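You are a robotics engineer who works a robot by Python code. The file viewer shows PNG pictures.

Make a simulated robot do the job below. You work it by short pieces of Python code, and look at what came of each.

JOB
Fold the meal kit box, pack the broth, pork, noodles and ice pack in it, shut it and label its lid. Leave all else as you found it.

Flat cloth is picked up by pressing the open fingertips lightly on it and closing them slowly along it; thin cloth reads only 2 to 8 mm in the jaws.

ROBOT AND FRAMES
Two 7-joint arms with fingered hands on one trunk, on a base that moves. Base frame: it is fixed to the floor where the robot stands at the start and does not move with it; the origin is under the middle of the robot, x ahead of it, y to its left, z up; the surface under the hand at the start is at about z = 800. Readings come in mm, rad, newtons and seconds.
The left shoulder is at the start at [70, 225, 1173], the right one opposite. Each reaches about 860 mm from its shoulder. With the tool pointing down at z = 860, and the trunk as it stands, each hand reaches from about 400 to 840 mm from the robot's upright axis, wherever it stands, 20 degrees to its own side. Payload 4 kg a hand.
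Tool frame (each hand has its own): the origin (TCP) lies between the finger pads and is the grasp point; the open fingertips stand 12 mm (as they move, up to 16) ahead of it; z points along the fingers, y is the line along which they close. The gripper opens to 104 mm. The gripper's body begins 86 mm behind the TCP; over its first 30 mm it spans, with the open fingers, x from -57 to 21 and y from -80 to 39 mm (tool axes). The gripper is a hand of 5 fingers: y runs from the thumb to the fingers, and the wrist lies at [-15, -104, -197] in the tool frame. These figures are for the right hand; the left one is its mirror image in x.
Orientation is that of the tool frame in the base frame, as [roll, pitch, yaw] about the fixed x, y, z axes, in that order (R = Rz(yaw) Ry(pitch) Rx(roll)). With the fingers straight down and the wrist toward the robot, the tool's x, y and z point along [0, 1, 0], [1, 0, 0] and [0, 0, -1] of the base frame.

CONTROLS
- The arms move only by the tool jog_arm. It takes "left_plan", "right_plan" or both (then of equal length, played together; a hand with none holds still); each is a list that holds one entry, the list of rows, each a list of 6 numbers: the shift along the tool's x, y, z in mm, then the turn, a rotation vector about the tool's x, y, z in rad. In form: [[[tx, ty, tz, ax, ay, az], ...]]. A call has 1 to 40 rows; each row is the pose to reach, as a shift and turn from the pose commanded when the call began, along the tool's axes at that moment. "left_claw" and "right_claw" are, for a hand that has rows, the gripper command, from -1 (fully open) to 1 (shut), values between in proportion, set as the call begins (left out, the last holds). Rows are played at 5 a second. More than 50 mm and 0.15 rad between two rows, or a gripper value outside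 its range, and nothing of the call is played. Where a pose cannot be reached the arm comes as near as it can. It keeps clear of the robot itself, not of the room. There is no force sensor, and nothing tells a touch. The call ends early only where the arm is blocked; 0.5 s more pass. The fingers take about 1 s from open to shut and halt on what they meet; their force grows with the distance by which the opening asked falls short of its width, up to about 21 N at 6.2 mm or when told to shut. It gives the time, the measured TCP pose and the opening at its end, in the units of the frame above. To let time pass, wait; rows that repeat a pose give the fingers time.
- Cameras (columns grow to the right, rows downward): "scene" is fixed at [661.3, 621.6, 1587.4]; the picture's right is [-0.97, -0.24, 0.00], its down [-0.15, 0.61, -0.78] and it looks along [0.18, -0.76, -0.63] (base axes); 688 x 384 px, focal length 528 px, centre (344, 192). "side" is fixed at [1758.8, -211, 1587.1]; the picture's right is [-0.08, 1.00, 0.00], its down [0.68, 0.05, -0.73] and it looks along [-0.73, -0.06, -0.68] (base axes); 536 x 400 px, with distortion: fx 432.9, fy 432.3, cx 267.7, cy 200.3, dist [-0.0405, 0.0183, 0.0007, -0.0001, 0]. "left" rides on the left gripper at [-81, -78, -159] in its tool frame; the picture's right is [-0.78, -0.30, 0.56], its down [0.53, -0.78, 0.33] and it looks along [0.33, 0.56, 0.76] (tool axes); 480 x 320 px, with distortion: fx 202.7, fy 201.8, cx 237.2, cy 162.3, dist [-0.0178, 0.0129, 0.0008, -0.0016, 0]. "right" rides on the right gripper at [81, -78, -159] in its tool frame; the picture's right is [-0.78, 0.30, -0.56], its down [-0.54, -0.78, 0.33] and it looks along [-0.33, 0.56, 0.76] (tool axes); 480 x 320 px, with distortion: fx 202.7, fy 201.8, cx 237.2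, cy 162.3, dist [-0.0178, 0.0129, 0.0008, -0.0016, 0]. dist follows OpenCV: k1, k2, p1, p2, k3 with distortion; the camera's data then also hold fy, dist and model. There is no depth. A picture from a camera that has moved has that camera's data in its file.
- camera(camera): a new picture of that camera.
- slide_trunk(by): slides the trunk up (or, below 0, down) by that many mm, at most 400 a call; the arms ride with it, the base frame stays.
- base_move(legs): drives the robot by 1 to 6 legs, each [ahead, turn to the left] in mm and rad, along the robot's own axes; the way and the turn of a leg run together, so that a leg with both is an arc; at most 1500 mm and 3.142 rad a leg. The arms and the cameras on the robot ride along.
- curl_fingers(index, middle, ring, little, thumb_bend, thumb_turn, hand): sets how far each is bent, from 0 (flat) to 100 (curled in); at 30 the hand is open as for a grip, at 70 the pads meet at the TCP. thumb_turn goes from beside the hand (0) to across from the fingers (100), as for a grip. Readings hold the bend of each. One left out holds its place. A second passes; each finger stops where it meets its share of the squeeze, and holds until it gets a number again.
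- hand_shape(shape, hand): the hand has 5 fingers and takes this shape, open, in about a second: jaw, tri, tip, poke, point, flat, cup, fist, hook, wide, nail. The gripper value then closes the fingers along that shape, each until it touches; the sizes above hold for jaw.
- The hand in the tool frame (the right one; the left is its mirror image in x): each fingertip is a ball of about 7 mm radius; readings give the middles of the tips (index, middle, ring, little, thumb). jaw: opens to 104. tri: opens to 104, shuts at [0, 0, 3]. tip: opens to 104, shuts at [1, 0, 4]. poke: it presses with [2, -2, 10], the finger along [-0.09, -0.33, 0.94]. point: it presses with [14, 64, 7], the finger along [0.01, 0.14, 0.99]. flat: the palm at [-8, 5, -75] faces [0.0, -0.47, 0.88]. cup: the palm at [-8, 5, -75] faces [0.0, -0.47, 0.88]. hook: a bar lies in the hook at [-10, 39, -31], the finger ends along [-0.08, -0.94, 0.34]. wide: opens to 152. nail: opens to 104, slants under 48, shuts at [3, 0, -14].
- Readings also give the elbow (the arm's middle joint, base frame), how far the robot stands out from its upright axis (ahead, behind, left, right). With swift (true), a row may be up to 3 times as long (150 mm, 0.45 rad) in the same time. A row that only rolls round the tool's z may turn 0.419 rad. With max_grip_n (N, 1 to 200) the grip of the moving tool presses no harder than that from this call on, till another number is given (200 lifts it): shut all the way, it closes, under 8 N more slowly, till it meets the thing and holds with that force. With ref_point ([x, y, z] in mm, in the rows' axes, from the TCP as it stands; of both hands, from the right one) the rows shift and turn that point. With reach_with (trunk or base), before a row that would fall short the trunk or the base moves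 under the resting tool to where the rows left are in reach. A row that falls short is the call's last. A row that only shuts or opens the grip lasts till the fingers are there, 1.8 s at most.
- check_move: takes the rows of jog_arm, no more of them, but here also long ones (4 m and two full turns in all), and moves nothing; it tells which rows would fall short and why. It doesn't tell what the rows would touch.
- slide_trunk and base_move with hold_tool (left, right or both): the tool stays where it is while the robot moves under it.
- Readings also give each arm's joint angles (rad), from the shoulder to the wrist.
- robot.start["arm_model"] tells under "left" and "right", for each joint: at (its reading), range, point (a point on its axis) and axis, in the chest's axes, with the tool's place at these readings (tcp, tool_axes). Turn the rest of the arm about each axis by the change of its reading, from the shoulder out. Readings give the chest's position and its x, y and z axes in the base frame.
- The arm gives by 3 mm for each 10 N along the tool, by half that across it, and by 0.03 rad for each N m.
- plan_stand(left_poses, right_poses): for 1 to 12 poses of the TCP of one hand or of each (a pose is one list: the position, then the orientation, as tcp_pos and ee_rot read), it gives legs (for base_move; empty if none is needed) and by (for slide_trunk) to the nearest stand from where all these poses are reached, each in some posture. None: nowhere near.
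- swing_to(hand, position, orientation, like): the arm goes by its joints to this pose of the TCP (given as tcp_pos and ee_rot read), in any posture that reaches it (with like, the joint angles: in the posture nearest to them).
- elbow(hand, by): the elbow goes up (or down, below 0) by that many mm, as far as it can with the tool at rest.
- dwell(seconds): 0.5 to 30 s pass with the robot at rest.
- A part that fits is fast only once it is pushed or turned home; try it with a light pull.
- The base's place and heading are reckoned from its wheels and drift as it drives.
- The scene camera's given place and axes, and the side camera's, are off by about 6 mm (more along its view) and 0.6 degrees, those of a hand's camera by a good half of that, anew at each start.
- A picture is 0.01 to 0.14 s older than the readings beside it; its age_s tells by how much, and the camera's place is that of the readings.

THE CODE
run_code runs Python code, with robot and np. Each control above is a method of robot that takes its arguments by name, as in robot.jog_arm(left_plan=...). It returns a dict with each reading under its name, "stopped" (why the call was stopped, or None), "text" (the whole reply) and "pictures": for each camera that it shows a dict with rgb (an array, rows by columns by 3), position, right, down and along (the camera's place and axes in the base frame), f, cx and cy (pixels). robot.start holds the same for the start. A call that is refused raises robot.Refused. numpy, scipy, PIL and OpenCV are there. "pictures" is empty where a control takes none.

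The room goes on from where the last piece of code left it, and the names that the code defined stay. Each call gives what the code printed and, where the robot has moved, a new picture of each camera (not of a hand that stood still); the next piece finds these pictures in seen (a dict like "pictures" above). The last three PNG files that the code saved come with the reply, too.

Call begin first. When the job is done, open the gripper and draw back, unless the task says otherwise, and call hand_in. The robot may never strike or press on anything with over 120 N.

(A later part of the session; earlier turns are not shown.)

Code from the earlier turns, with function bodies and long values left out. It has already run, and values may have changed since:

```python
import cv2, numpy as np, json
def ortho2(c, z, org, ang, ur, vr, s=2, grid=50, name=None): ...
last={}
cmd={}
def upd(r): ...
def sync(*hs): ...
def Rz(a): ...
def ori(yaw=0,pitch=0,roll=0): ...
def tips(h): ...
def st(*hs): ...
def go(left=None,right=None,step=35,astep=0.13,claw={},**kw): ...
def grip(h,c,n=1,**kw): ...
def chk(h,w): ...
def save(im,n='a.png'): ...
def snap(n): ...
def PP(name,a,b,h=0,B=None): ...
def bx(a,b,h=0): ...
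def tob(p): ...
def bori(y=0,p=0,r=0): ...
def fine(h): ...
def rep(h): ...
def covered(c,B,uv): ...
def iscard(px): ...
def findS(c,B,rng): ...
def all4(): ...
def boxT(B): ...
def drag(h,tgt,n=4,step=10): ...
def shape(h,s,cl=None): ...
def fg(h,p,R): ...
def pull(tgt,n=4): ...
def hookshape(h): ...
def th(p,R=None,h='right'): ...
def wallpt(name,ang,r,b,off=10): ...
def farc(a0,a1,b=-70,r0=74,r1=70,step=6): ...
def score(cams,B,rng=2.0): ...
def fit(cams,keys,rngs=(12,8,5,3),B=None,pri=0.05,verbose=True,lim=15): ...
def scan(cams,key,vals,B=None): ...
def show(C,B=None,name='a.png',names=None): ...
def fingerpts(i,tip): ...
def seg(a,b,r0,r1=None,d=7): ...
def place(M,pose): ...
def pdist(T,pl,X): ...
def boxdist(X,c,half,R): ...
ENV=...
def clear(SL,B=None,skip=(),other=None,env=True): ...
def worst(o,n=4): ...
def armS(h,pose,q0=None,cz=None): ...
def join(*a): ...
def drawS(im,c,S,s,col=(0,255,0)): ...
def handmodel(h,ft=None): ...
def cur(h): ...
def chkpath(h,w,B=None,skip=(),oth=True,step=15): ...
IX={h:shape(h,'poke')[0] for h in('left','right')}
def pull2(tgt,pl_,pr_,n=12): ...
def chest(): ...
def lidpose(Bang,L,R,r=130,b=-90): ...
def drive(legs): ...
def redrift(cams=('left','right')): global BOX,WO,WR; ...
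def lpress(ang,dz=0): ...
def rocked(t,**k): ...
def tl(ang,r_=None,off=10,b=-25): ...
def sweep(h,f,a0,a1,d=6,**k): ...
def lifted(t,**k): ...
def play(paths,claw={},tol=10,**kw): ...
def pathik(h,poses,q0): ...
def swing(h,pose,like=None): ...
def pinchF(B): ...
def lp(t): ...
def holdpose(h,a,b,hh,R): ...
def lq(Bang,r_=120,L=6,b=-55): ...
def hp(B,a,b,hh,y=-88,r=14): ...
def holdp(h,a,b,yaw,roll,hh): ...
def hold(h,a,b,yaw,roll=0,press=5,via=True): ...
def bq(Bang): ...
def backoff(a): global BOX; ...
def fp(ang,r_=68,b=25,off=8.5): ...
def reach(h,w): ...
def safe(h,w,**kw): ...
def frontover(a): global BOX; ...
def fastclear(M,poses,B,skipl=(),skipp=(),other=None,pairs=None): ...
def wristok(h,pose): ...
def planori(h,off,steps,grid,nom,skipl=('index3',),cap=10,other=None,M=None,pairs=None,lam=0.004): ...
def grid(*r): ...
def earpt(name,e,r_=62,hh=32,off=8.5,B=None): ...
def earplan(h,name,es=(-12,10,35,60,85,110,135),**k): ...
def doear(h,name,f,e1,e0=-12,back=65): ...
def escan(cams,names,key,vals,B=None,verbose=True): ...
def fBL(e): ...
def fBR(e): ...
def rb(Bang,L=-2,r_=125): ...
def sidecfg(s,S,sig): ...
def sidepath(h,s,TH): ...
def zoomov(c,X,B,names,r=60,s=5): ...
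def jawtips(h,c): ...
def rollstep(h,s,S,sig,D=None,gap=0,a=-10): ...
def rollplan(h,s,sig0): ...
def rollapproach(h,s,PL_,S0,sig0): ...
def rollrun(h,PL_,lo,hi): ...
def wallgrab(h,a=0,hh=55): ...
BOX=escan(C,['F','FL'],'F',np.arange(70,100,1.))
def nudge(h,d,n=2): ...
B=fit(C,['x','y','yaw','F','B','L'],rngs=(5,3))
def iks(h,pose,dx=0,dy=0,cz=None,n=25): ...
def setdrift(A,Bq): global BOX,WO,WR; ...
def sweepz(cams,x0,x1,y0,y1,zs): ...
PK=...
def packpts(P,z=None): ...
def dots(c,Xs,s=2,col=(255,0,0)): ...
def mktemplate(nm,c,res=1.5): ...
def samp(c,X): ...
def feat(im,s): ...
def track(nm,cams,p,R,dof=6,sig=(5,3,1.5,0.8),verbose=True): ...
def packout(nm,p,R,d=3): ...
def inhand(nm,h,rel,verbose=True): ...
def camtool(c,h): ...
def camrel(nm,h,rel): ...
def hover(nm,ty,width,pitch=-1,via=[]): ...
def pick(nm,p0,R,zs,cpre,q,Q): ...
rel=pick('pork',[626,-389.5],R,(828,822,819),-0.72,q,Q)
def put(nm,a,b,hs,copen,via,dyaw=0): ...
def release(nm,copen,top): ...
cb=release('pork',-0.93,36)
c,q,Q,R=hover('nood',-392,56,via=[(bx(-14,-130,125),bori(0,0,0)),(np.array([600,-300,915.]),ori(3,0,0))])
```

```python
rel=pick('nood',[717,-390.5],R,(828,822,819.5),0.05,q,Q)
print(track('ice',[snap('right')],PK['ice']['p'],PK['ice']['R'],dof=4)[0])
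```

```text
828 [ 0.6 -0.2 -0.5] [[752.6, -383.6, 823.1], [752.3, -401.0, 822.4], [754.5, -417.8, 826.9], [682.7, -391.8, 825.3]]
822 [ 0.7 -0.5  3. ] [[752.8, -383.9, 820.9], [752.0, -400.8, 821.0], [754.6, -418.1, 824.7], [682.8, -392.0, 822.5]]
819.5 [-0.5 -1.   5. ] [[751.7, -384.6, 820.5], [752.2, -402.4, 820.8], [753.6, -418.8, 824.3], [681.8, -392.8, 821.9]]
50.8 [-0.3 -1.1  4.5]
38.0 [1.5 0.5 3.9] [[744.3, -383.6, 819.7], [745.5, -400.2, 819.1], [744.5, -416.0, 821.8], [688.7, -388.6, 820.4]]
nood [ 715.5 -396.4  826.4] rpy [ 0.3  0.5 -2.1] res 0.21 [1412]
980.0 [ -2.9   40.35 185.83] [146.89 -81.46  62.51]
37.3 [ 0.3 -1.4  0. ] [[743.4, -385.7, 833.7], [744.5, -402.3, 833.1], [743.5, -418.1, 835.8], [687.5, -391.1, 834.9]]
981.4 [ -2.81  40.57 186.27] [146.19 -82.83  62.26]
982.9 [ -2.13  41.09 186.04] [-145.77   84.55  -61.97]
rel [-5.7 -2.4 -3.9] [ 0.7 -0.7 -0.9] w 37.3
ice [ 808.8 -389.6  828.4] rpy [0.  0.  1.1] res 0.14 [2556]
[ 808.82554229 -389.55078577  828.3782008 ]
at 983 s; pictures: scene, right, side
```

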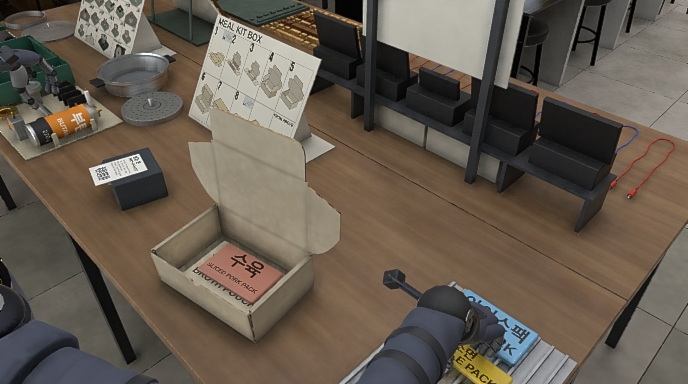

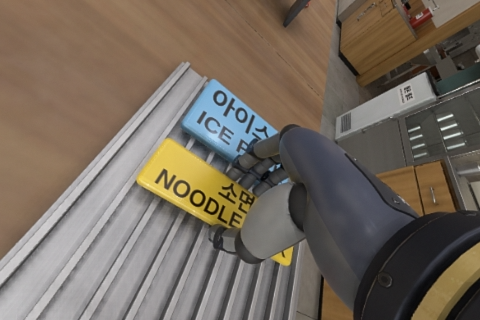

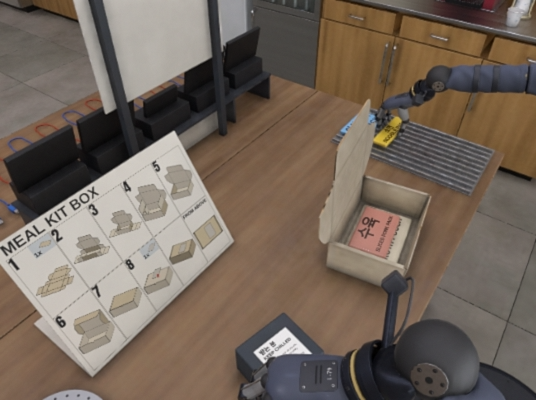

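```python
z,Rb=put('nood',11,5,(52,48,46,44,42.5),-0.1,[(np.array([705,-388,865.]),R),(np.array([590,-310,905.]),ori(3,0,0))],dyaw=1)
cb=release('nood',-0.12,48)
ENV['packs']=(np.array([808.,-390,815.]),np.array([43.,74,15.]),ENV['packs'][2])
PK['ice']['c']=np.array([808,-390.])
c,q,Q,R=hover('ice',-386,102,via=[(bx(-14,-130,125),bori(0,0,0)),(np.array([620,-320,915.]),ori(3,0,0))])
save(np.hstack([ortho2(c,811,(0,0),0,(700,900),(-490,-290),s=4,grid=10),ortho2(c,q[2],(0,0),0,(700,900),(-490,-290),s=4,grid=10)]));save(cb['rgb'],'b.png')
```

```text
988.4 [ -2.42  40.82 185.71] [-145.93   83.51  -62.84]
52 [-0.2 -0.1  0.5] [[37.2, 11.3, 49.1], [38.3, -5.1, 47.8], [-18.8, 5.6, 50.7]] 36.5
48 [-0.7 -0.7  0.5] [[36.6, 10.7, 45.1], [37.8, -5.7, 43.8], [-19.6, 3.9, 45.3]] 36.5
46 [ 0. -1.  0.] [[37.4, 10.4, 42.6], [38.6, -5.9, 41.3], [-18.9, 3.7, 42.8]] 36.5
44 [-0.1 -1.2  0.9] [[37.2, 10.3, 41.5], [38.4, -6.1, 40.2], [-19.1, 3.5, 41.7]] 36.5
42.5 [ 0.1 -1.3  0.6] [[37.5, 10.2, 39.7], [38.7, -6.2, 38.4], [-18.8, 3.4, 39.9]] 36.5
991.8 [ -2.39  41.01 186.44] [-146.55   83.43  -62.59]
58.9 [ 0.2 -1.2 -0.6]
nood [564.   16.9 846.5] rpy [0.  0.  9.9] res 0.17 [2144]
in box at [ 9.8 -2.2 44.5]
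ice [ 808.4 -390.4  827.4] rpy [0. 0. 1.] res 0.2 [3143]
95.8 [[865.6, -377.3, 846.3], [866.9, -393.3, 844.7], [867.3, -410.0, 848.3], [864.6, -425.3, 867.8], [750.2, -384.4, 850.3]]
right p [ 808.8 -384.   850.3] ori [ 1.  -1.5 -0.1] err [0.8 2.  0.3] [-0.1  0.5  0. ] w 95.8 q [ 1.2   0.74 -1.21  0.84  1.28 -0.84  0.03]
at 1002 s; pictures: scene, right, side, a.png, b.png
```

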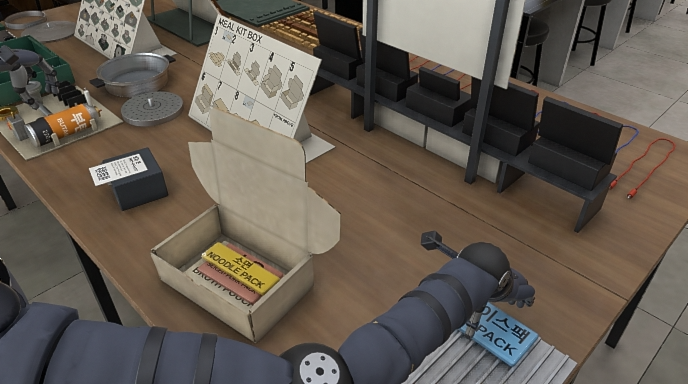

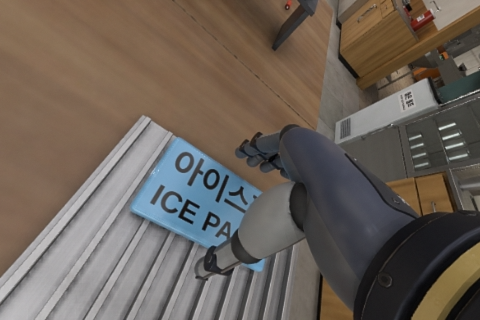

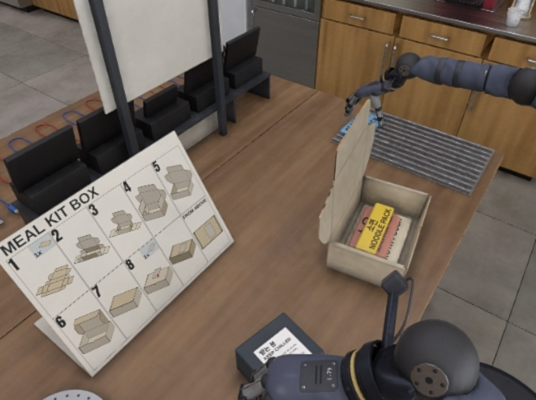

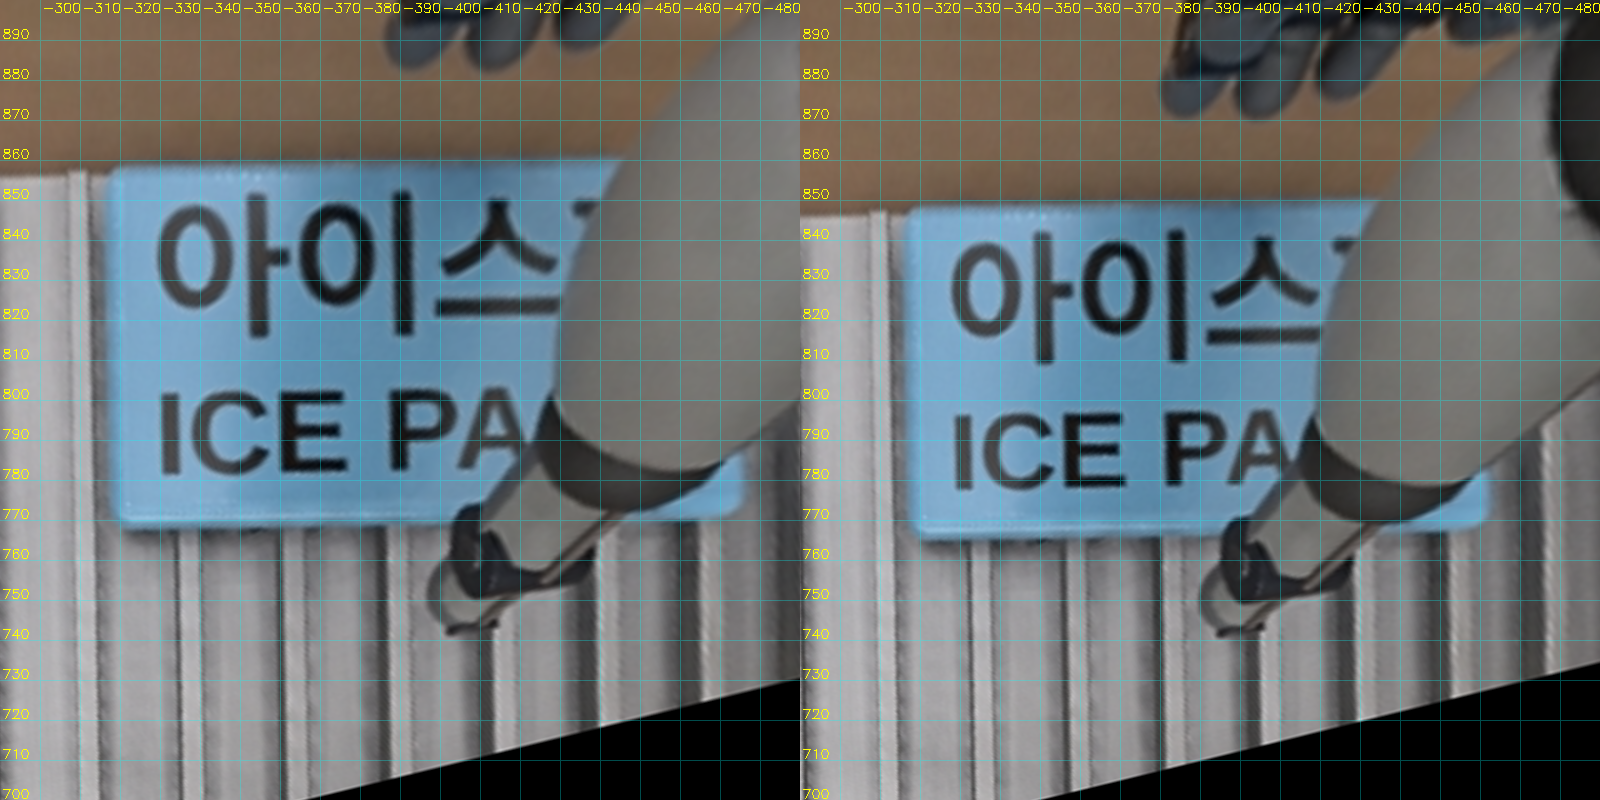

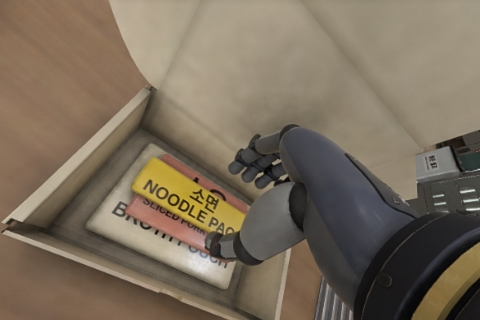

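```python
R=ori(1,-0.3,0)
rel=pick('ice',[808,-388],R,(828,822,820),-0.7,q,Q)
```

```text
828 [-3.1  0.9 -0.1] [[861.6, -381.4, 824.6], [862.8, -397.4, 822.9], [863.0, -414.1, 826.5], [746.1, -387.7, 827.2]]
822 [-1.7  0.9  0.7] [[863.1, -381.1, 819.4], [864.2, -397.2, 817.7], [864.5, -413.9, 821.3], [747.6, -387.4, 822.0]]
820 [-2.4  1.   1. ] [[862.3, -381.2, 817.7], [863.5, -397.3, 816.0], [863.7, -414.0, 819.6], [746.8, -387.5, 820.3]]
87.2 [-1.1  1.9  2.2]
82.0 [-2.6  0.2  2. ] [[854.2, -381.4, 816.7], [855.2, -398.9, 816.7], [853.5, -414.7, 820.9], [760.1, -389.2, 819.1]]
ice [ 805.1 -389.2  827.5] rpy [-0.  -0.3  0. ] res 0.23 [2716]
1009.8 [ -2.95  36.05 184.16] [-145.82   85.65  -60.97]
80.1 [-1.1  0.5  0.4] [[855.6, -380.8, 833.3], [855.2, -398.2, 834.1], [854.9, -414.1, 837.6], [761.5, -388.6, 835.3]]
1011.2 [ -2.84  36.28 183.8 ] [-145.16   85.28  -61.5 ]
1012.7 [ -2.85  36.29 183.84] [-145.15   85.28  -61.51]
rel [-4.1 -1.1 -6.2] [ 0.6 -1.  -0.4] w 80.1
at 1013 s; pictures: scene, right, side
```

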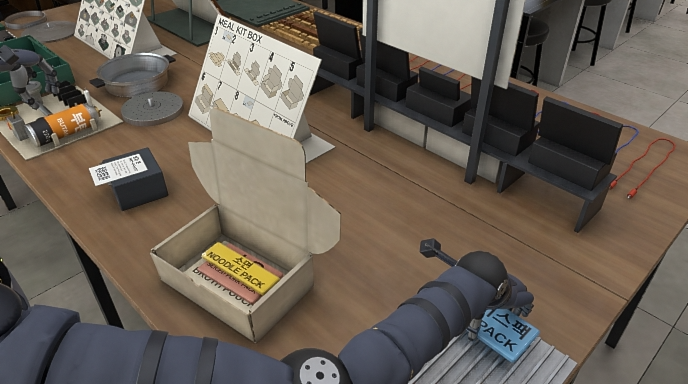

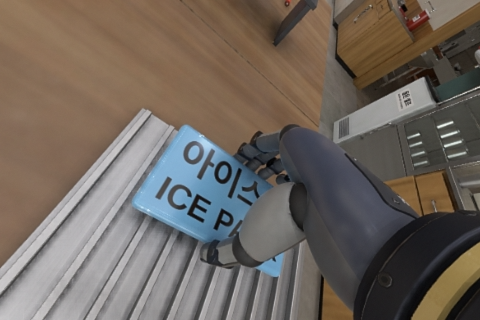

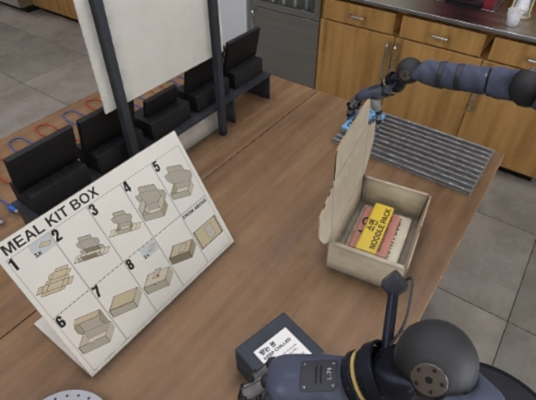

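```python
z,Rb=put('ice',11,3,(64,60,57.5,55.5,54),-0.85,[(np.array([790,-388,865.]),R),(np.array([595,-330,905.]),ori(3,0,0))],dyaw=0.3)
cb=release('ice',-0.82,62)
del ENV['packs']
C=all4();B2=fit(C[:2]+C[3:],['x','y','yaw','F','B','L'],rngs=(3,2));show(C,B2)
```

```text
1018.7 [ -2.7   36.33 183.67] [-145.71   85.83  -61.63]
64 [0.4 1.1 2.1] [[59.0, 8.2, 61.8], [59.9, -7.4, 62.2], [-34.8, 2.0, 63.8]] 80.4
60 [-0.2  1.4  1.2] [[58.3, 8.5, 56.9], [59.3, -7.1, 57.3], [-34.2, 2.7, 58.9]] 80.1
57.5 [1.  0.9 1.6] [[59.5, 8.1, 54.8], [60.5, -7.5, 55.2], [-33.0, 3.2, 56.5]] 80.1
55.5 [-0.8 -0.8  2. ] [[57.7, 6.4, 53.2], [58.7, -9.2, 53.6], [-34.8, 1.5, 54.9]] 80.1
54 [0.8 1.3 2. ] [[59.3, 8.4, 51.7], [60.3, -7.2, 52.1], [-33.2, 3.6, 53.4]] 80.1
1022.6 [ -2.89  36.36 183.5 ] [-145.42   85.67  -62.01]
96.0 [1.4 1.4 2.5]
ice [564.9  18.9 859.8] rpy [ 0.   0.  10.3] res 0.18 [3979]
in box at [11.  -0.4 57.8]
fit [187, 291, 80] med 0.43 x=553.2(0.3) y=17.3(0.2) yaw=10.6(0.1) F=85.6(0.2) B=87.7(0.3) L=-1.1(0.5)
at 1026 s; pictures: scene, right, side, a.png
```

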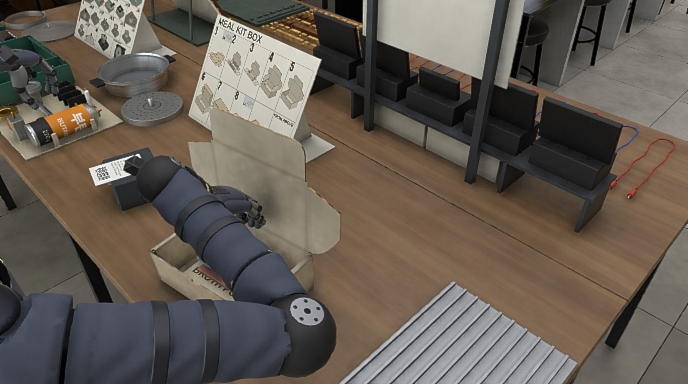

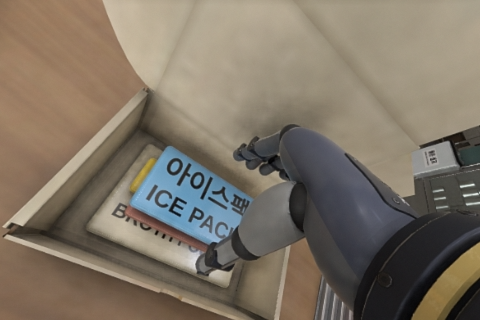

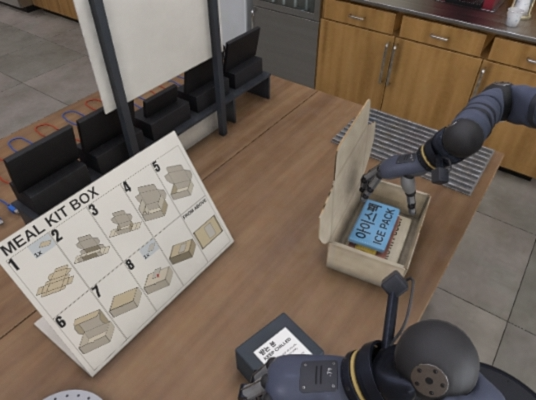

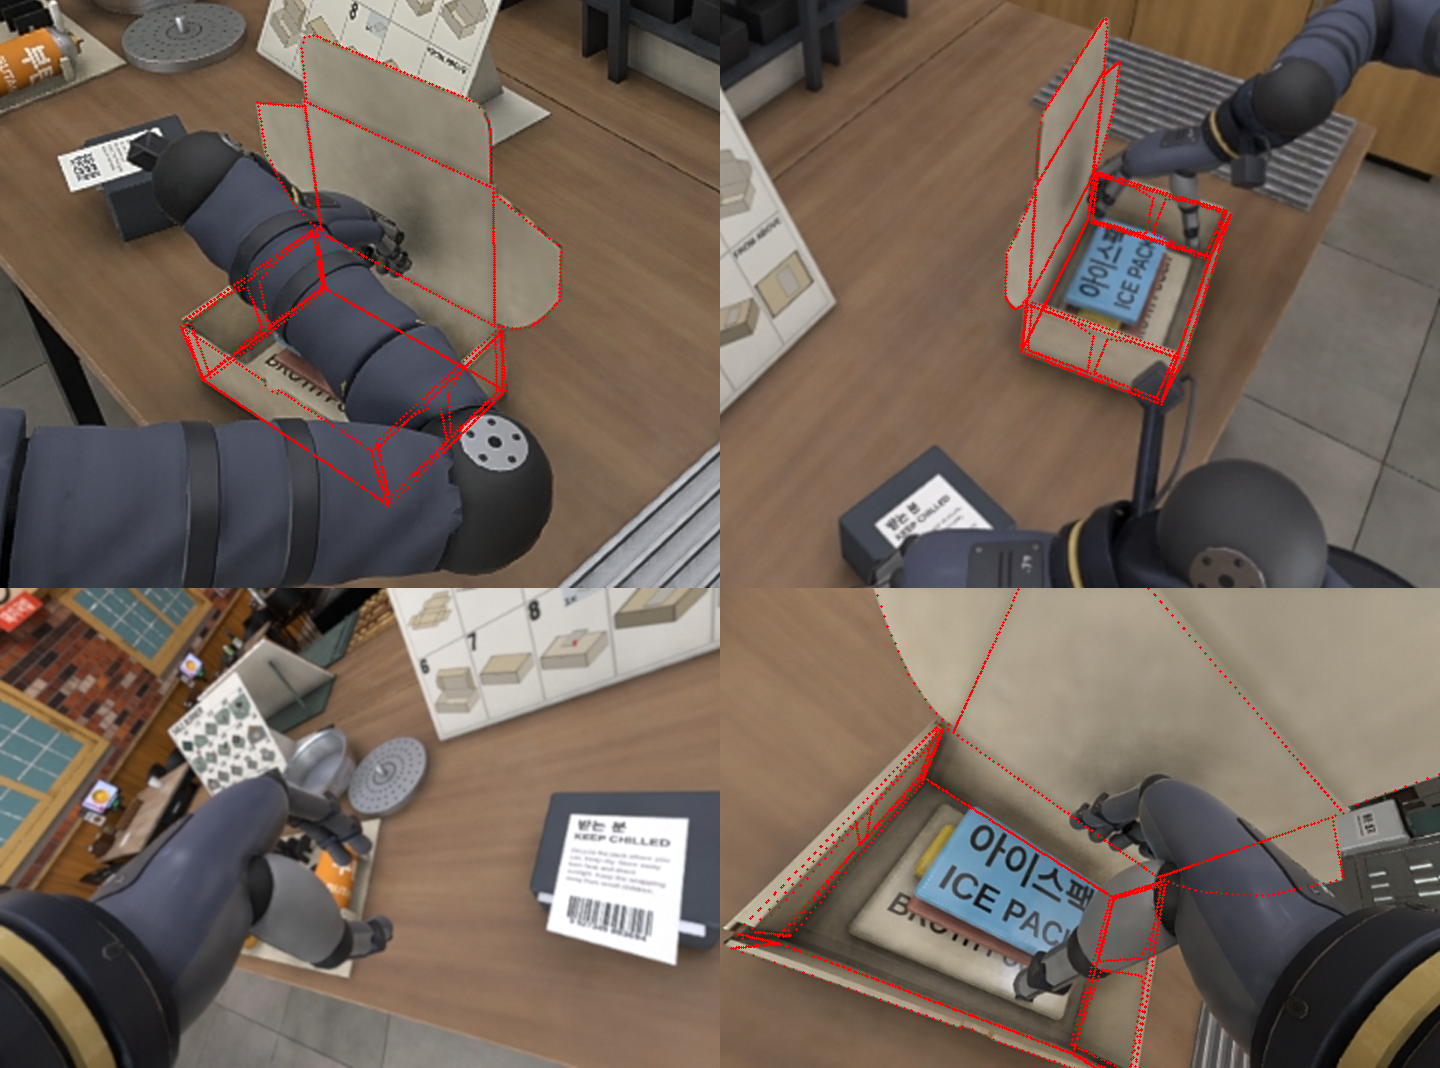

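```python
BOX.update(x=553.3,y=17.3,yaw=10.7,F=85.4,B=87.6,L=-1.0,T=-1,WL=0,WR=0)
ENV['stack']=(bx(9,0,30),np.array([45.,82,31.]),Rz(BOX['yaw']))
print(IX)
safe('right',[(bx(-20,-150,150),bori(0,0,0)),(bx(0,-300,200),bori(0,0,0))])
TP=shape('right','poke');print(TP)
TL_=shape('left','tri',0.2);print(TL_)
```

```text
{'left': array([-3.3,  0.1,  2.2]), 'right': array([2.1, 1.1, 3.2])}
[[  2.7   1.4   3.2]
 [ -9.1  -3.4 -47.1]
 [-25.8  -7.2 -54. ]
 [-37.3  -9.2 -63. ]
 [  6.5  -3.4 -40.6]]
[[ -8.7  27.8   4.3]
 [  9.6  28.4   4.6]
 [ 25.5  -6.8 -54.9]
 [ 37.3  -8.3 -61.6]
 [  0.5 -27.9   2.6]]
at 1033 s; pictures: scene, right, side
```

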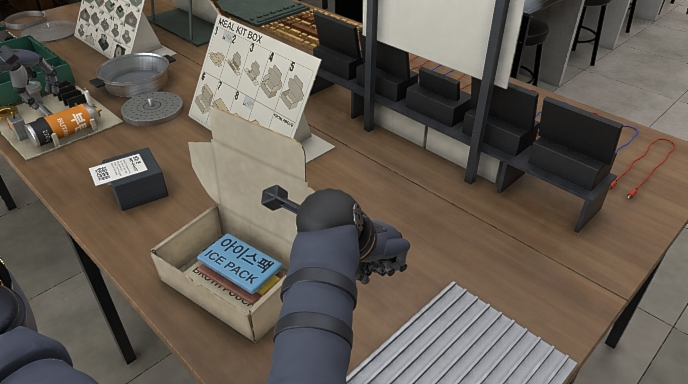

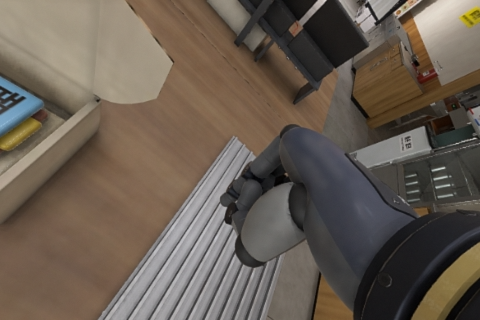

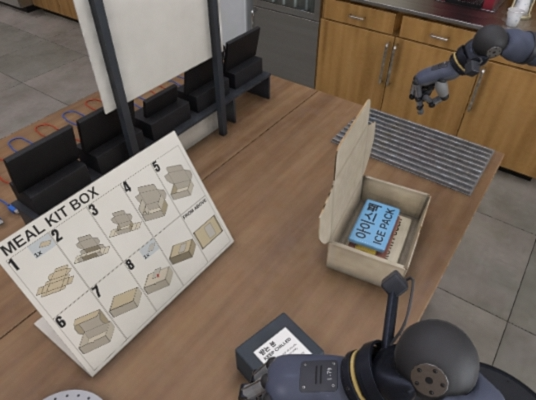

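```python
def lidpinch(h,s=28,b=50,roll=15,up=0):
    m=1 if h=='right' else -1
    R=bori(0,-(90-BOX['B']-BOX['L']),m*roll);return (PP('T',321+s+up,m*b,0),R)
def wingpt(s,th,d=60,ss=102,gap=0,B=None):
    m=1 if s=='L' else -1;B={**(B or BOX),'W'+s:th};return PP('W'+s,162.5+ss,m*(116+d),-8.5-gap,B),B
def wingpose(h,th,**k):
    m=1 if h=='right' else -1;s='R' if h=='right' else 'L'
    R=bori(m*np.interp(th,[0,100],[-8,15]),np.interp(th,[0,100],[5,10]),m*50)
    return fg(h,wingpt(s,th,**k)[0],R)
ML=handmodel('left',[[-6,28,4],[11,28,4],[28,60,0],[43,57,-19],[0,-28,3]])
for roll in(0,15,30):
    pose=lidpinch('left',roll=roll);print(roll,worst(clear(place(ML,pose),BOX),4))
    for cz in(1177,1280,1380):
        o=iks('left',pose,cz=cz,n=12);print('   ',cz,o[:1])
MR=handmodel('right');O=place(ML,lidpinch('left'))
for th in(0,25,50,75,100):
    pose=wingpose('right',th);print(th,pose[0].round(),worst(clear(place(MR,pose),wingpt('R',th)[1],(('index3','WR'),),O),4))
    for cz in(1177,1280): print('   ',cz,iks('right',pose,cz=cz,n=8)[:1])
```

```text
0 index1/T:16 index2/T:17 thumb3/T:18 index3/T:19
    1177 [(np.float64(0.49), array([ 2.1 ,  0.09, -1.94,  1.52, -1.62,  1.31, -1.51]), array([ 463.,  270., 1337.]))]
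    1280 [(np.float64(0.49), array([ 1.85,  0.09, -1.93,  1.56,  1.26, -1.31,  1.76]), array([ 493.,  272., 1364.]))]
    1380 [(np.float64(0.53), array([ 1.41,  0.13, -1.71,  1.5 , -2.31,  1.46, -1.45]), array([ 499.,  283., 1325.]))]
15 index1/T:16 index2/T:17 palm/T:18 little1/T:18
    1177 [(np.float64(0.65), array([ 1.84,  0.29, -1.64,  1.69,  1.22, -1.36,  1.76]), array([ 486.,  336., 1262.]))]
    1280 [(np.float64(0.67), array([ 1.74,  0.27, -1.83,  1.72, -2.09,  1.21, -1.23]), array([ 494.,  330., 1329.]))]
    1380 [(np.float64(0.66), array([ 1.48,  0.26, -1.82,  1.66,  0.79, -1.18,  1.95]), array([ 497.,  327., 1345.]))]
30 palm/T:2 little1/T:9 index1/T:16 ring1/T:17
    1177 [(np.float64(0.67), array([ 2.  ,  0.4 , -1.89,  1.84,  1.19, -0.97,  2.05]), array([ 462.,  371., 1302.]))]
    1280 [(np.float64(0.6), array([ 1.8 ,  0.38, -1.97,  1.85,  0.89, -0.92,  2.22]), array([ 483.,  364., 1344.]))]
    1380 [(np.float64(0.75), array([ 1.18,  0.42, -1.53,  1.76,  0.53, -1.1 ,  1.92]), array([ 462.,  377., 1262.]))]
0 [ 683. -141.  984.] index2/WR:2 thumb2/WR:3 thumb3/WR:3 index1/WR:14
    1177 [(np.float64(0.76), array([ 1.2 ,  1.1 , -1.36,  1.75,  1.79, -0.43,  0.58]), array([ 315., -471., 1120.]))]
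    1280 [(np.float64(0.9), array([ 0.63,  0.9 , -0.82,  1.61,  1.63, -0.53,  0.36]), array([ 295., -435., 1113.]))]
25 [ 658. -144.  986.] thumb2/WR:1 thumb3/WR:2 index2/WR:9 index1/WR:22
    1177 [(np.float64(0.73), array([ 0.95,  1.1 , -1.04,  1.78,  1.86, -0.57,  0.38]), array([ 295., -472., 1089.]))]
    1280 [(np.float64(0.87), array([ 0.34,  0.64, -0.26,  1.64,  1.46, -0.94,  0.18]), array([ 266., -378., 1034.]))]
50 [ 633. -135.  987.] thumb2/WR:8 thumb3/WR:8 index2/WR:13 index1/WR:29
    1177 [(np.float64(0.7), array([ 0.45,  0.72, -0.22,  1.81,  1.51, -1.11,  0.35]), array([ 286., -399.,  959.]))]
    1280 [(np.float64(0.84), array([ 0.56,  0.96, -0.78,  1.67,  1.91, -0.62,  0.  ]), array([ 276., -447., 1117.]))]
75 [ 615. -117.  988.] index2/WR:14 thumb2/WR:16 thumb3/WR:16 index1/WR:31
    1177 [(np.float64(0.25), array([ 1.92,  1.05, -2.32,  1.83,  0.08,  0.38,  2.36]), array([ 326., -466., 1225.]))]
    1280 [(np.float64(0.83), array([ 0.6 ,  0.97, -0.86,  1.68,  2.02, -0.64, -0.12]), array([ 281., -449., 1123.]))]
100 [605. -93. 988.] index2/WR:12 middle1/WR:21 middle2/WR:22 thumb2/WR:23
    1177 [(np.float64(0.7), array([ 0.46,  0.57, -0.18,  1.81,  1.53, -1.27,  0.21]), array([ 301., -361.,  935.]))]
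    1280 [(np.float64(0.53), array([ 0.88,  1.  , -1.24,  1.67,  2.33, -0.55, -0.36]), array([ 311., -453., 1161.]))]
at 1033 s; pictures: none, as the robot has not moved
```

```python
upd(robot.slide_trunk(by=100));sync();print(chest()[0])
def wingpose(h,th,**k):
    m=1 if h=='right' else -1;s='R' if h=='right' else 'L'
    R=bori(m*np.interp(th,[0,100],[-5,15]),np.interp(th,[0,100],[3,10]),m*np.interp(th,[0,60],[58,50]))
    return fg(h,wingpt(s,th,**{'ss':108,'d':61,**k})[0],R)
for th in(0,25,50,100): print(th,worst(clear(place(MR,wingpose('right',th)),wingpt('R',th)[1],(('index3','WR'),),O),3))
shape('left','jaw',0.0)
pz=lidpinch('left',up=85)
w=[(np.array([470,400,1200.]),ori(20,10,0)),(np.array([560,150,1215.]),bori(0,0,-15)),pz]
print(chk('left',w+[lidpinch('left')])[:300]);print(worst(chkpath('left',w+[lidpinch('left')]),4))
```

```text
[  99.68227204   44.55294451 1275.1       ]
0 thumb2/WR:3 thumb3/WR:4 index2/WR:4
25 thumb2/WR:4 thumb3/WR:4 index2/WR:10
50 thumb2/WR:9 thumb3/WR:10 index2/WR:14
100 index2/WR:12 middle1/WR:21 middle2/WR:22
left hand would fall short: row 1, 2 (row 1: joint 4 at its end (1 is at the shoulder); short by 73.0 mm and 0.087 rad; another posture of the arm reaches the last pose; with reach_with the robot looks for a place from which the rows are in reach)
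left fingertips at the last pose, as now bent (base 
little1/T:14 index1/T:18 palm/T:18 little2/T:19
at 1038 s; pictures: scene, right, left, side
```

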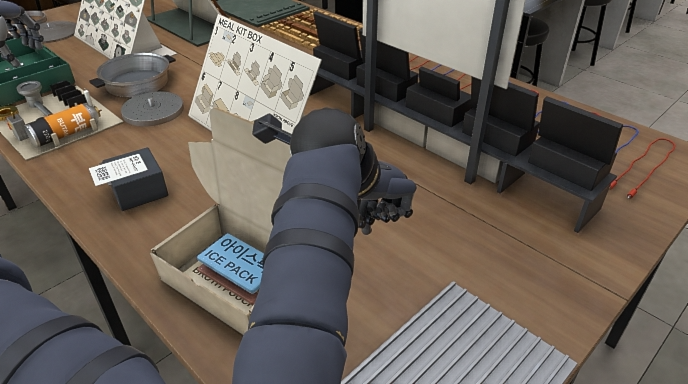

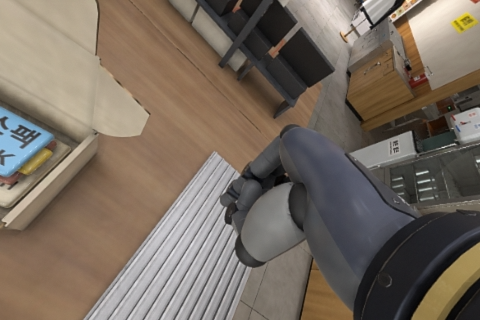

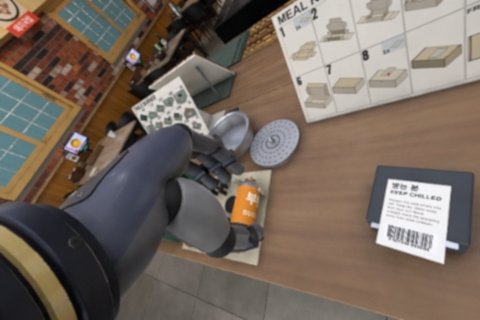

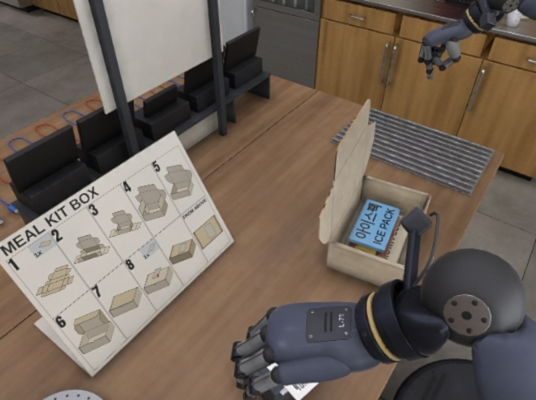

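```python
w=[(np.array([600,470,1170.]),ori(15,10,0)),(np.array([630,200,1185.]),bori(0,0,-15)),pz]
print(chk('left',w+[lidpinch('left')])[:200])
safe('left',w);fine('left');safe('left',[lidpinch('left')],step=20);fine('left')
print(tob(tips('left')).round(1).tolist(),tob(lidpinch('left')[0]));st('left')
C=all4();show(C)
```

```text
every row is in reach
left fingertips at the last pose, as now bent (base frame): [[971.0, -110.0, 1065.0], [986.0, -116.0, 1061.0], [1002.0, -123.0, 1060.0], [1018.0, -132.0, 1068.0], [999.0, -50.0, 
[[131.4, -57.3, 262.8], [131.4, -41.4, 259.3], [132.4, -24.5, 258.2], [134.9, -6.4, 265.0], [64.5, -51.7, 266.1]] [ 96.91918312 -50.         266.56787761]
left p [ 659.8  -14.4 1069.6] ori [ 10.7  -3.4 -15.1] err [ 1.9 -0.5  1. ] [-0.1 -0.   0. ] w 51.5 q [ 1.24  0.25 -1.22  1.73  0.69 -1.62  1.58]
at 1047 s; pictures: scene, left, side, a.png
```

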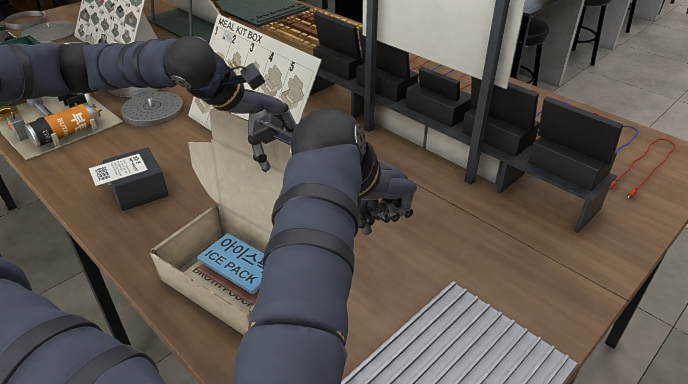

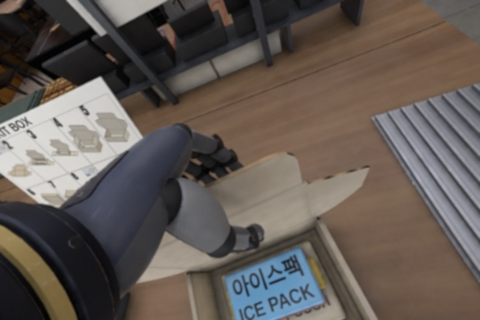

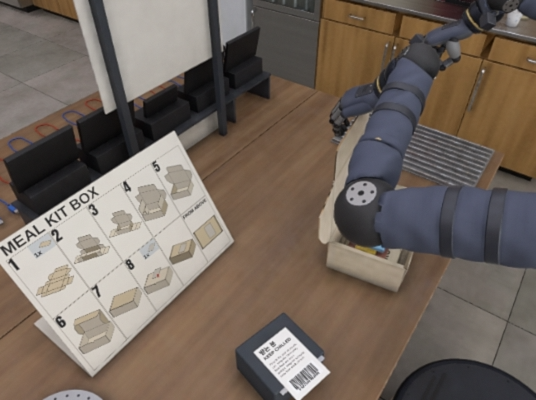

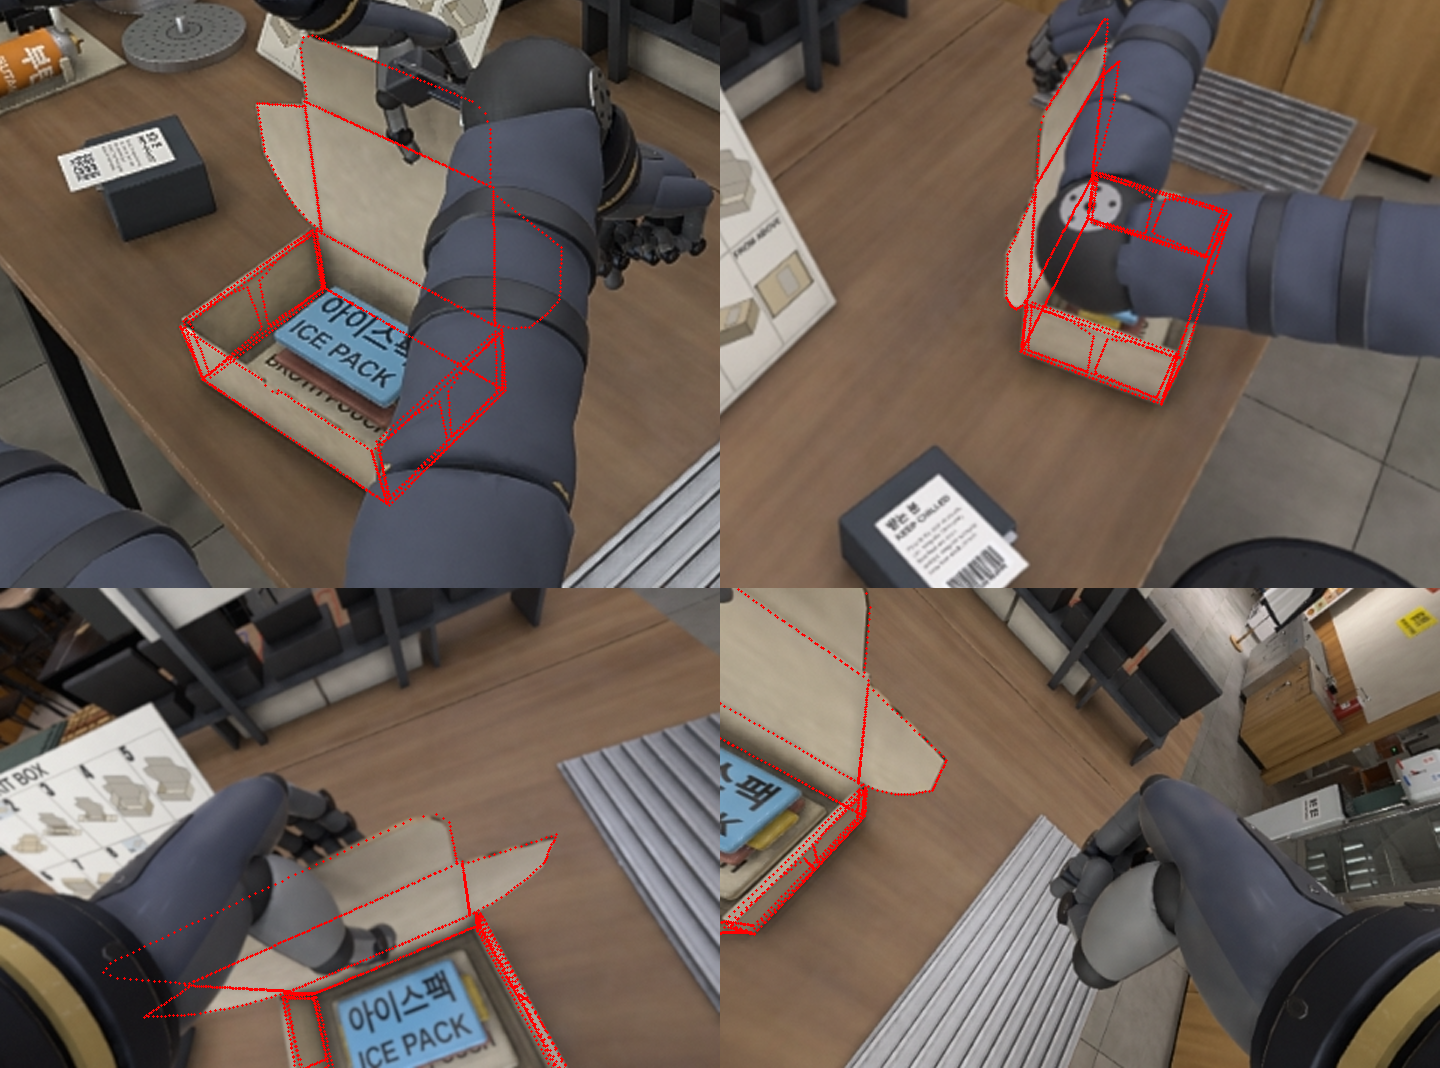

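```python
safe('left',[lidpinch('left',b=72)],step=20)
grip('left',0.6,2);grip('left',1,4);print(last['left_grip_width'],rep('left'),tob(tips('left')).round(1).tolist())
p0,R0=wingpose('right',0,gap=12)
w=[(p0+Rz(BOX['yaw'])@[5,-70,40],R0),(p0+Rz(BOX['yaw'])@[5,-40,0],R0),(p0,R0)]
print(chk('right',w+[wingpose('right',t) for t in(0,25,50,75,100)])[:200])
safe('right',w,m=1);fine('right');print(rep('right'),tob(tips('right'))[0].round(1),tob(wingpt('R',0,ss=108,d=61)[0]).round(1))
C=all4();B=fit(C,['x','y','yaw','L','T','WR'],rngs=(4,2));show(C,B)
```

```text
0.0 [ 0.7 -0.4  0.6] [[101.8, -78.2, 264.9], [102.5, -62.4, 260.7], [102.6, -45.0, 258.4], [102.7, -27.7, 268.2], [89.8, -73.4, 263.8]]
every row is in reach
right fingertips at the last pose, as now bent (base frame): [[951.0, 2.0, 995.0], [906.0, 15.0, 1018.0], [890.0, 18.0, 1010.0], [877.0, 20.0, 1005.0], [920.0, 14.0, 1025.0]]
Traceback (most recent call last):
  File "code165", line 6, in <module>
    safe('right',w,m=1);fine('right');print(rep('right'),tob(tips('right'))[0].round(1),tob(wingpt('R',0,ss=108,d=61)[0]).round(1))
    ~~~~^^^^^^^^^^^^^^^
  File "code86", line 7, in safe
    reach(h,w);_safe(h,w,**kw)
               ~~~~~^^^^^^^^^^
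  File "code36", line 14, in safe
    if bad: raise RuntimeError('too close: '+worst(bad,6))
            ^^^^^^^^^^^^^^^^^^^^^^^^^^^^^^^^^^^^^^^^^^^^^^
RuntimeError: too close: thumb2/WR:-3 thumb3/WR:-2
at 1051 s; pictures: scene, left, side
```

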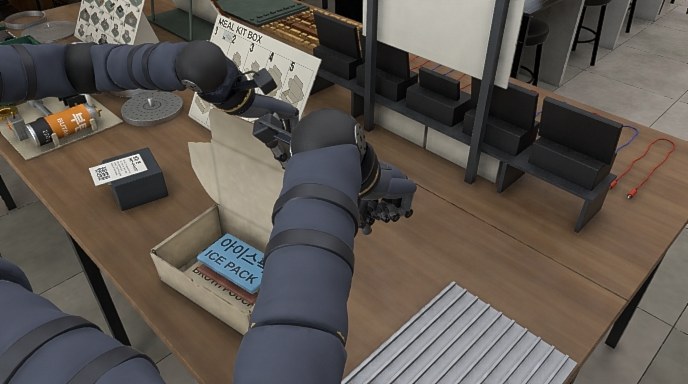

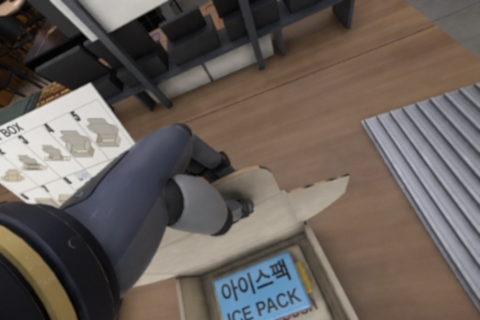

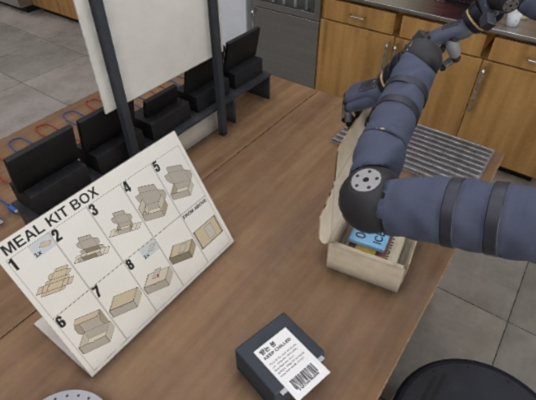

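```python
def wingpose(h,th,**k):
    m=1 if h=='right' else -1;s='R' if h=='right' else 'L'
    R=bori(m*np.interp(th,[0,40,100],[-22,-8,12]),np.interp(th,[0,100],[-5,8]),m*np.interp(th,[0,60],[58,50]))
    return fg(h,wingpt(s,th,**{'ss':108,'d':61,**k})[0],R)
O=cur('left')
for th,g in((0,12),(0,0),(25,0),(50,0),(100,0)): print(th,worst(clear(place(MR,wingpose('right',th,gap=g)),wingpt('R',th)[1],(('index3','WR'),),O),3))
p0,R0=wingpose('right',0,gap=12)
w=[(p0+Rz(BOX['yaw'])@[0,-70,40],R0),(p0+Rz(BOX['yaw'])@[0,-40,0],R0),(p0,R0)]
print(chk('right',w+[wingpose('right',t) for t in(0,25,50,75,100)])[:100])
safe('right',w,m=1);fine('right');print(rep('right'),tob(tips('right'))[0].round(1),tob(wingpt('R',0,ss=108,d=61)[0]).round(1))
C=all4();B=fit(C,['x','y','yaw','L','T','WR'],rngs=(4,2));show(C,B)
```

```text
0 thumb2/WR:-7 thumb3/WR:-7 index2/WR:12
0 index2/WR:1 thumb2/WR:4 thumb3/WR:4
25 thumb2/WR:2 thumb3/WR:2 index2/WR:9
50 thumb2/WR:7 thumb3/WR:7 index2/WR:14
100 index2/WR:12 thumb2/WR:22 thumb3/WR:23
every row is in reach
right fingertips at the last pose, as now bent (base frame): [[951.0, 2.0, 995
Traceback (most recent call last):
  File "code166", line 10, in <module>
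    safe('right',w,m=1);fine('right');print(rep('right'),tob(tips('right'))[0].round(1),tob(wingpt('R',0,ss=108,d=61)[0]).round(1))
    ~~~~^^^^^^^^^^^^^^^
  File "code86", line 7, in safe
    reach(h,w);_safe(h,w,**kw)
               ~~~~~^^^^^^^^^^
  File "code36", line 14, in safe
    if bad: raise RuntimeError('too close: '+worst(bad,6))
            ^^^^^^^^^^^^^^^^^^^^^^^^^^^^^^^^^^^^^^^^^^^^^^
RuntimeError: too close: thumb2/WR:-7 thumb3/WR:-7
at 1051 s; pictures: scene, side
```

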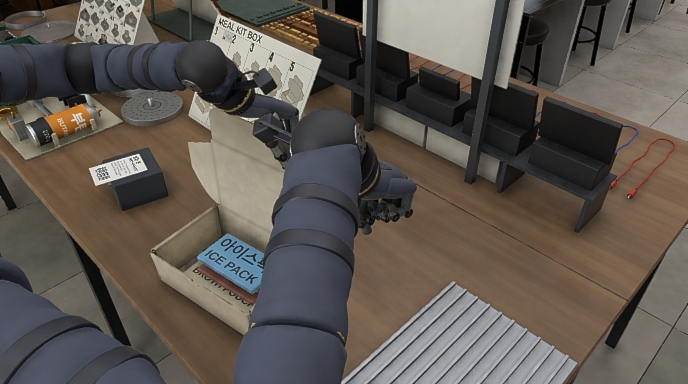

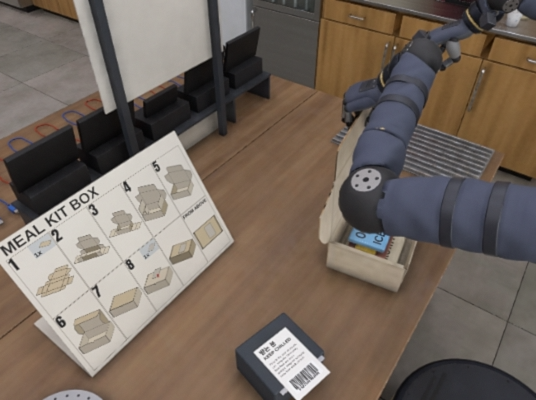

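```python
def wingpose(h,th,**k):
    m=1 if h=='right' else -1;s='R' if h=='right' else 'L'
    R=bori(m*np.interp(th,[0,40,100],[20,10,8]),np.interp(th,[0,100],[0,8]),m*np.interp(th,[0,60],[56,50]))
    return fg(h,wingpt(s,th,**{'ss':108,'d':61,**k})[0],R)
for th,g in((0,12),(0,0),(25,0),(50,0),(100,0)): print(th,worst(clear(place(MR,wingpose('right',th,gap=g)),wingpt('R',th)[1],(('index3','WR'),),O),3))
p0,R0=wingpose('right',0,gap=12)
w=[(p0+Rz(BOX['yaw'])@[0,-70,40],R0),(p0+Rz(BOX['yaw'])@[0,-40,0],R0),(p0,R0)]
print(chk('right',w+[wingpose('right',t) for t in(0,25,50,75,100)])[:100])
safe('right',w,m=1);fine('right');print(rep('right'),tob(tips('right'))[0].round(1),tob(wingpt('R',0,ss=108,d=61)[0]).round(1))
C=all4();B=fit(C,['x','y','yaw','L','T','WR'],rngs=(4,2));show(C,B)
```

```text
0 thumb2/WR:7 thumb3/WR:7 index2/WR:22
0 thumb2/WR:2 thumb3/WR:3 index2/WR:10
25 thumb2/WR:5 thumb3/WR:6 index2/WR:13
50 thumb2/WR:10 thumb3/WR:10 index2/WR:15
100 index2/WR:13 thumb2/WR:22 thumb3/WR:22
every row is in reach
right fingertips at the last pose, as now bent (base frame): [[951.0, 2.0, 995
[1.9 0.  0.9] [ 114.3 -176.6  188.5] [ 100.3 -177.   187.7]
fit [257, 214, 141, 154] med 0.46 x=553.8(0.2) y=18.6(0.2) yaw=11.0(0.1) L=-0.5(0.1) T=0.3(0.4) WR=1.6(0.3)
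at 1054 s; pictures: scene, right, side, a.png
```

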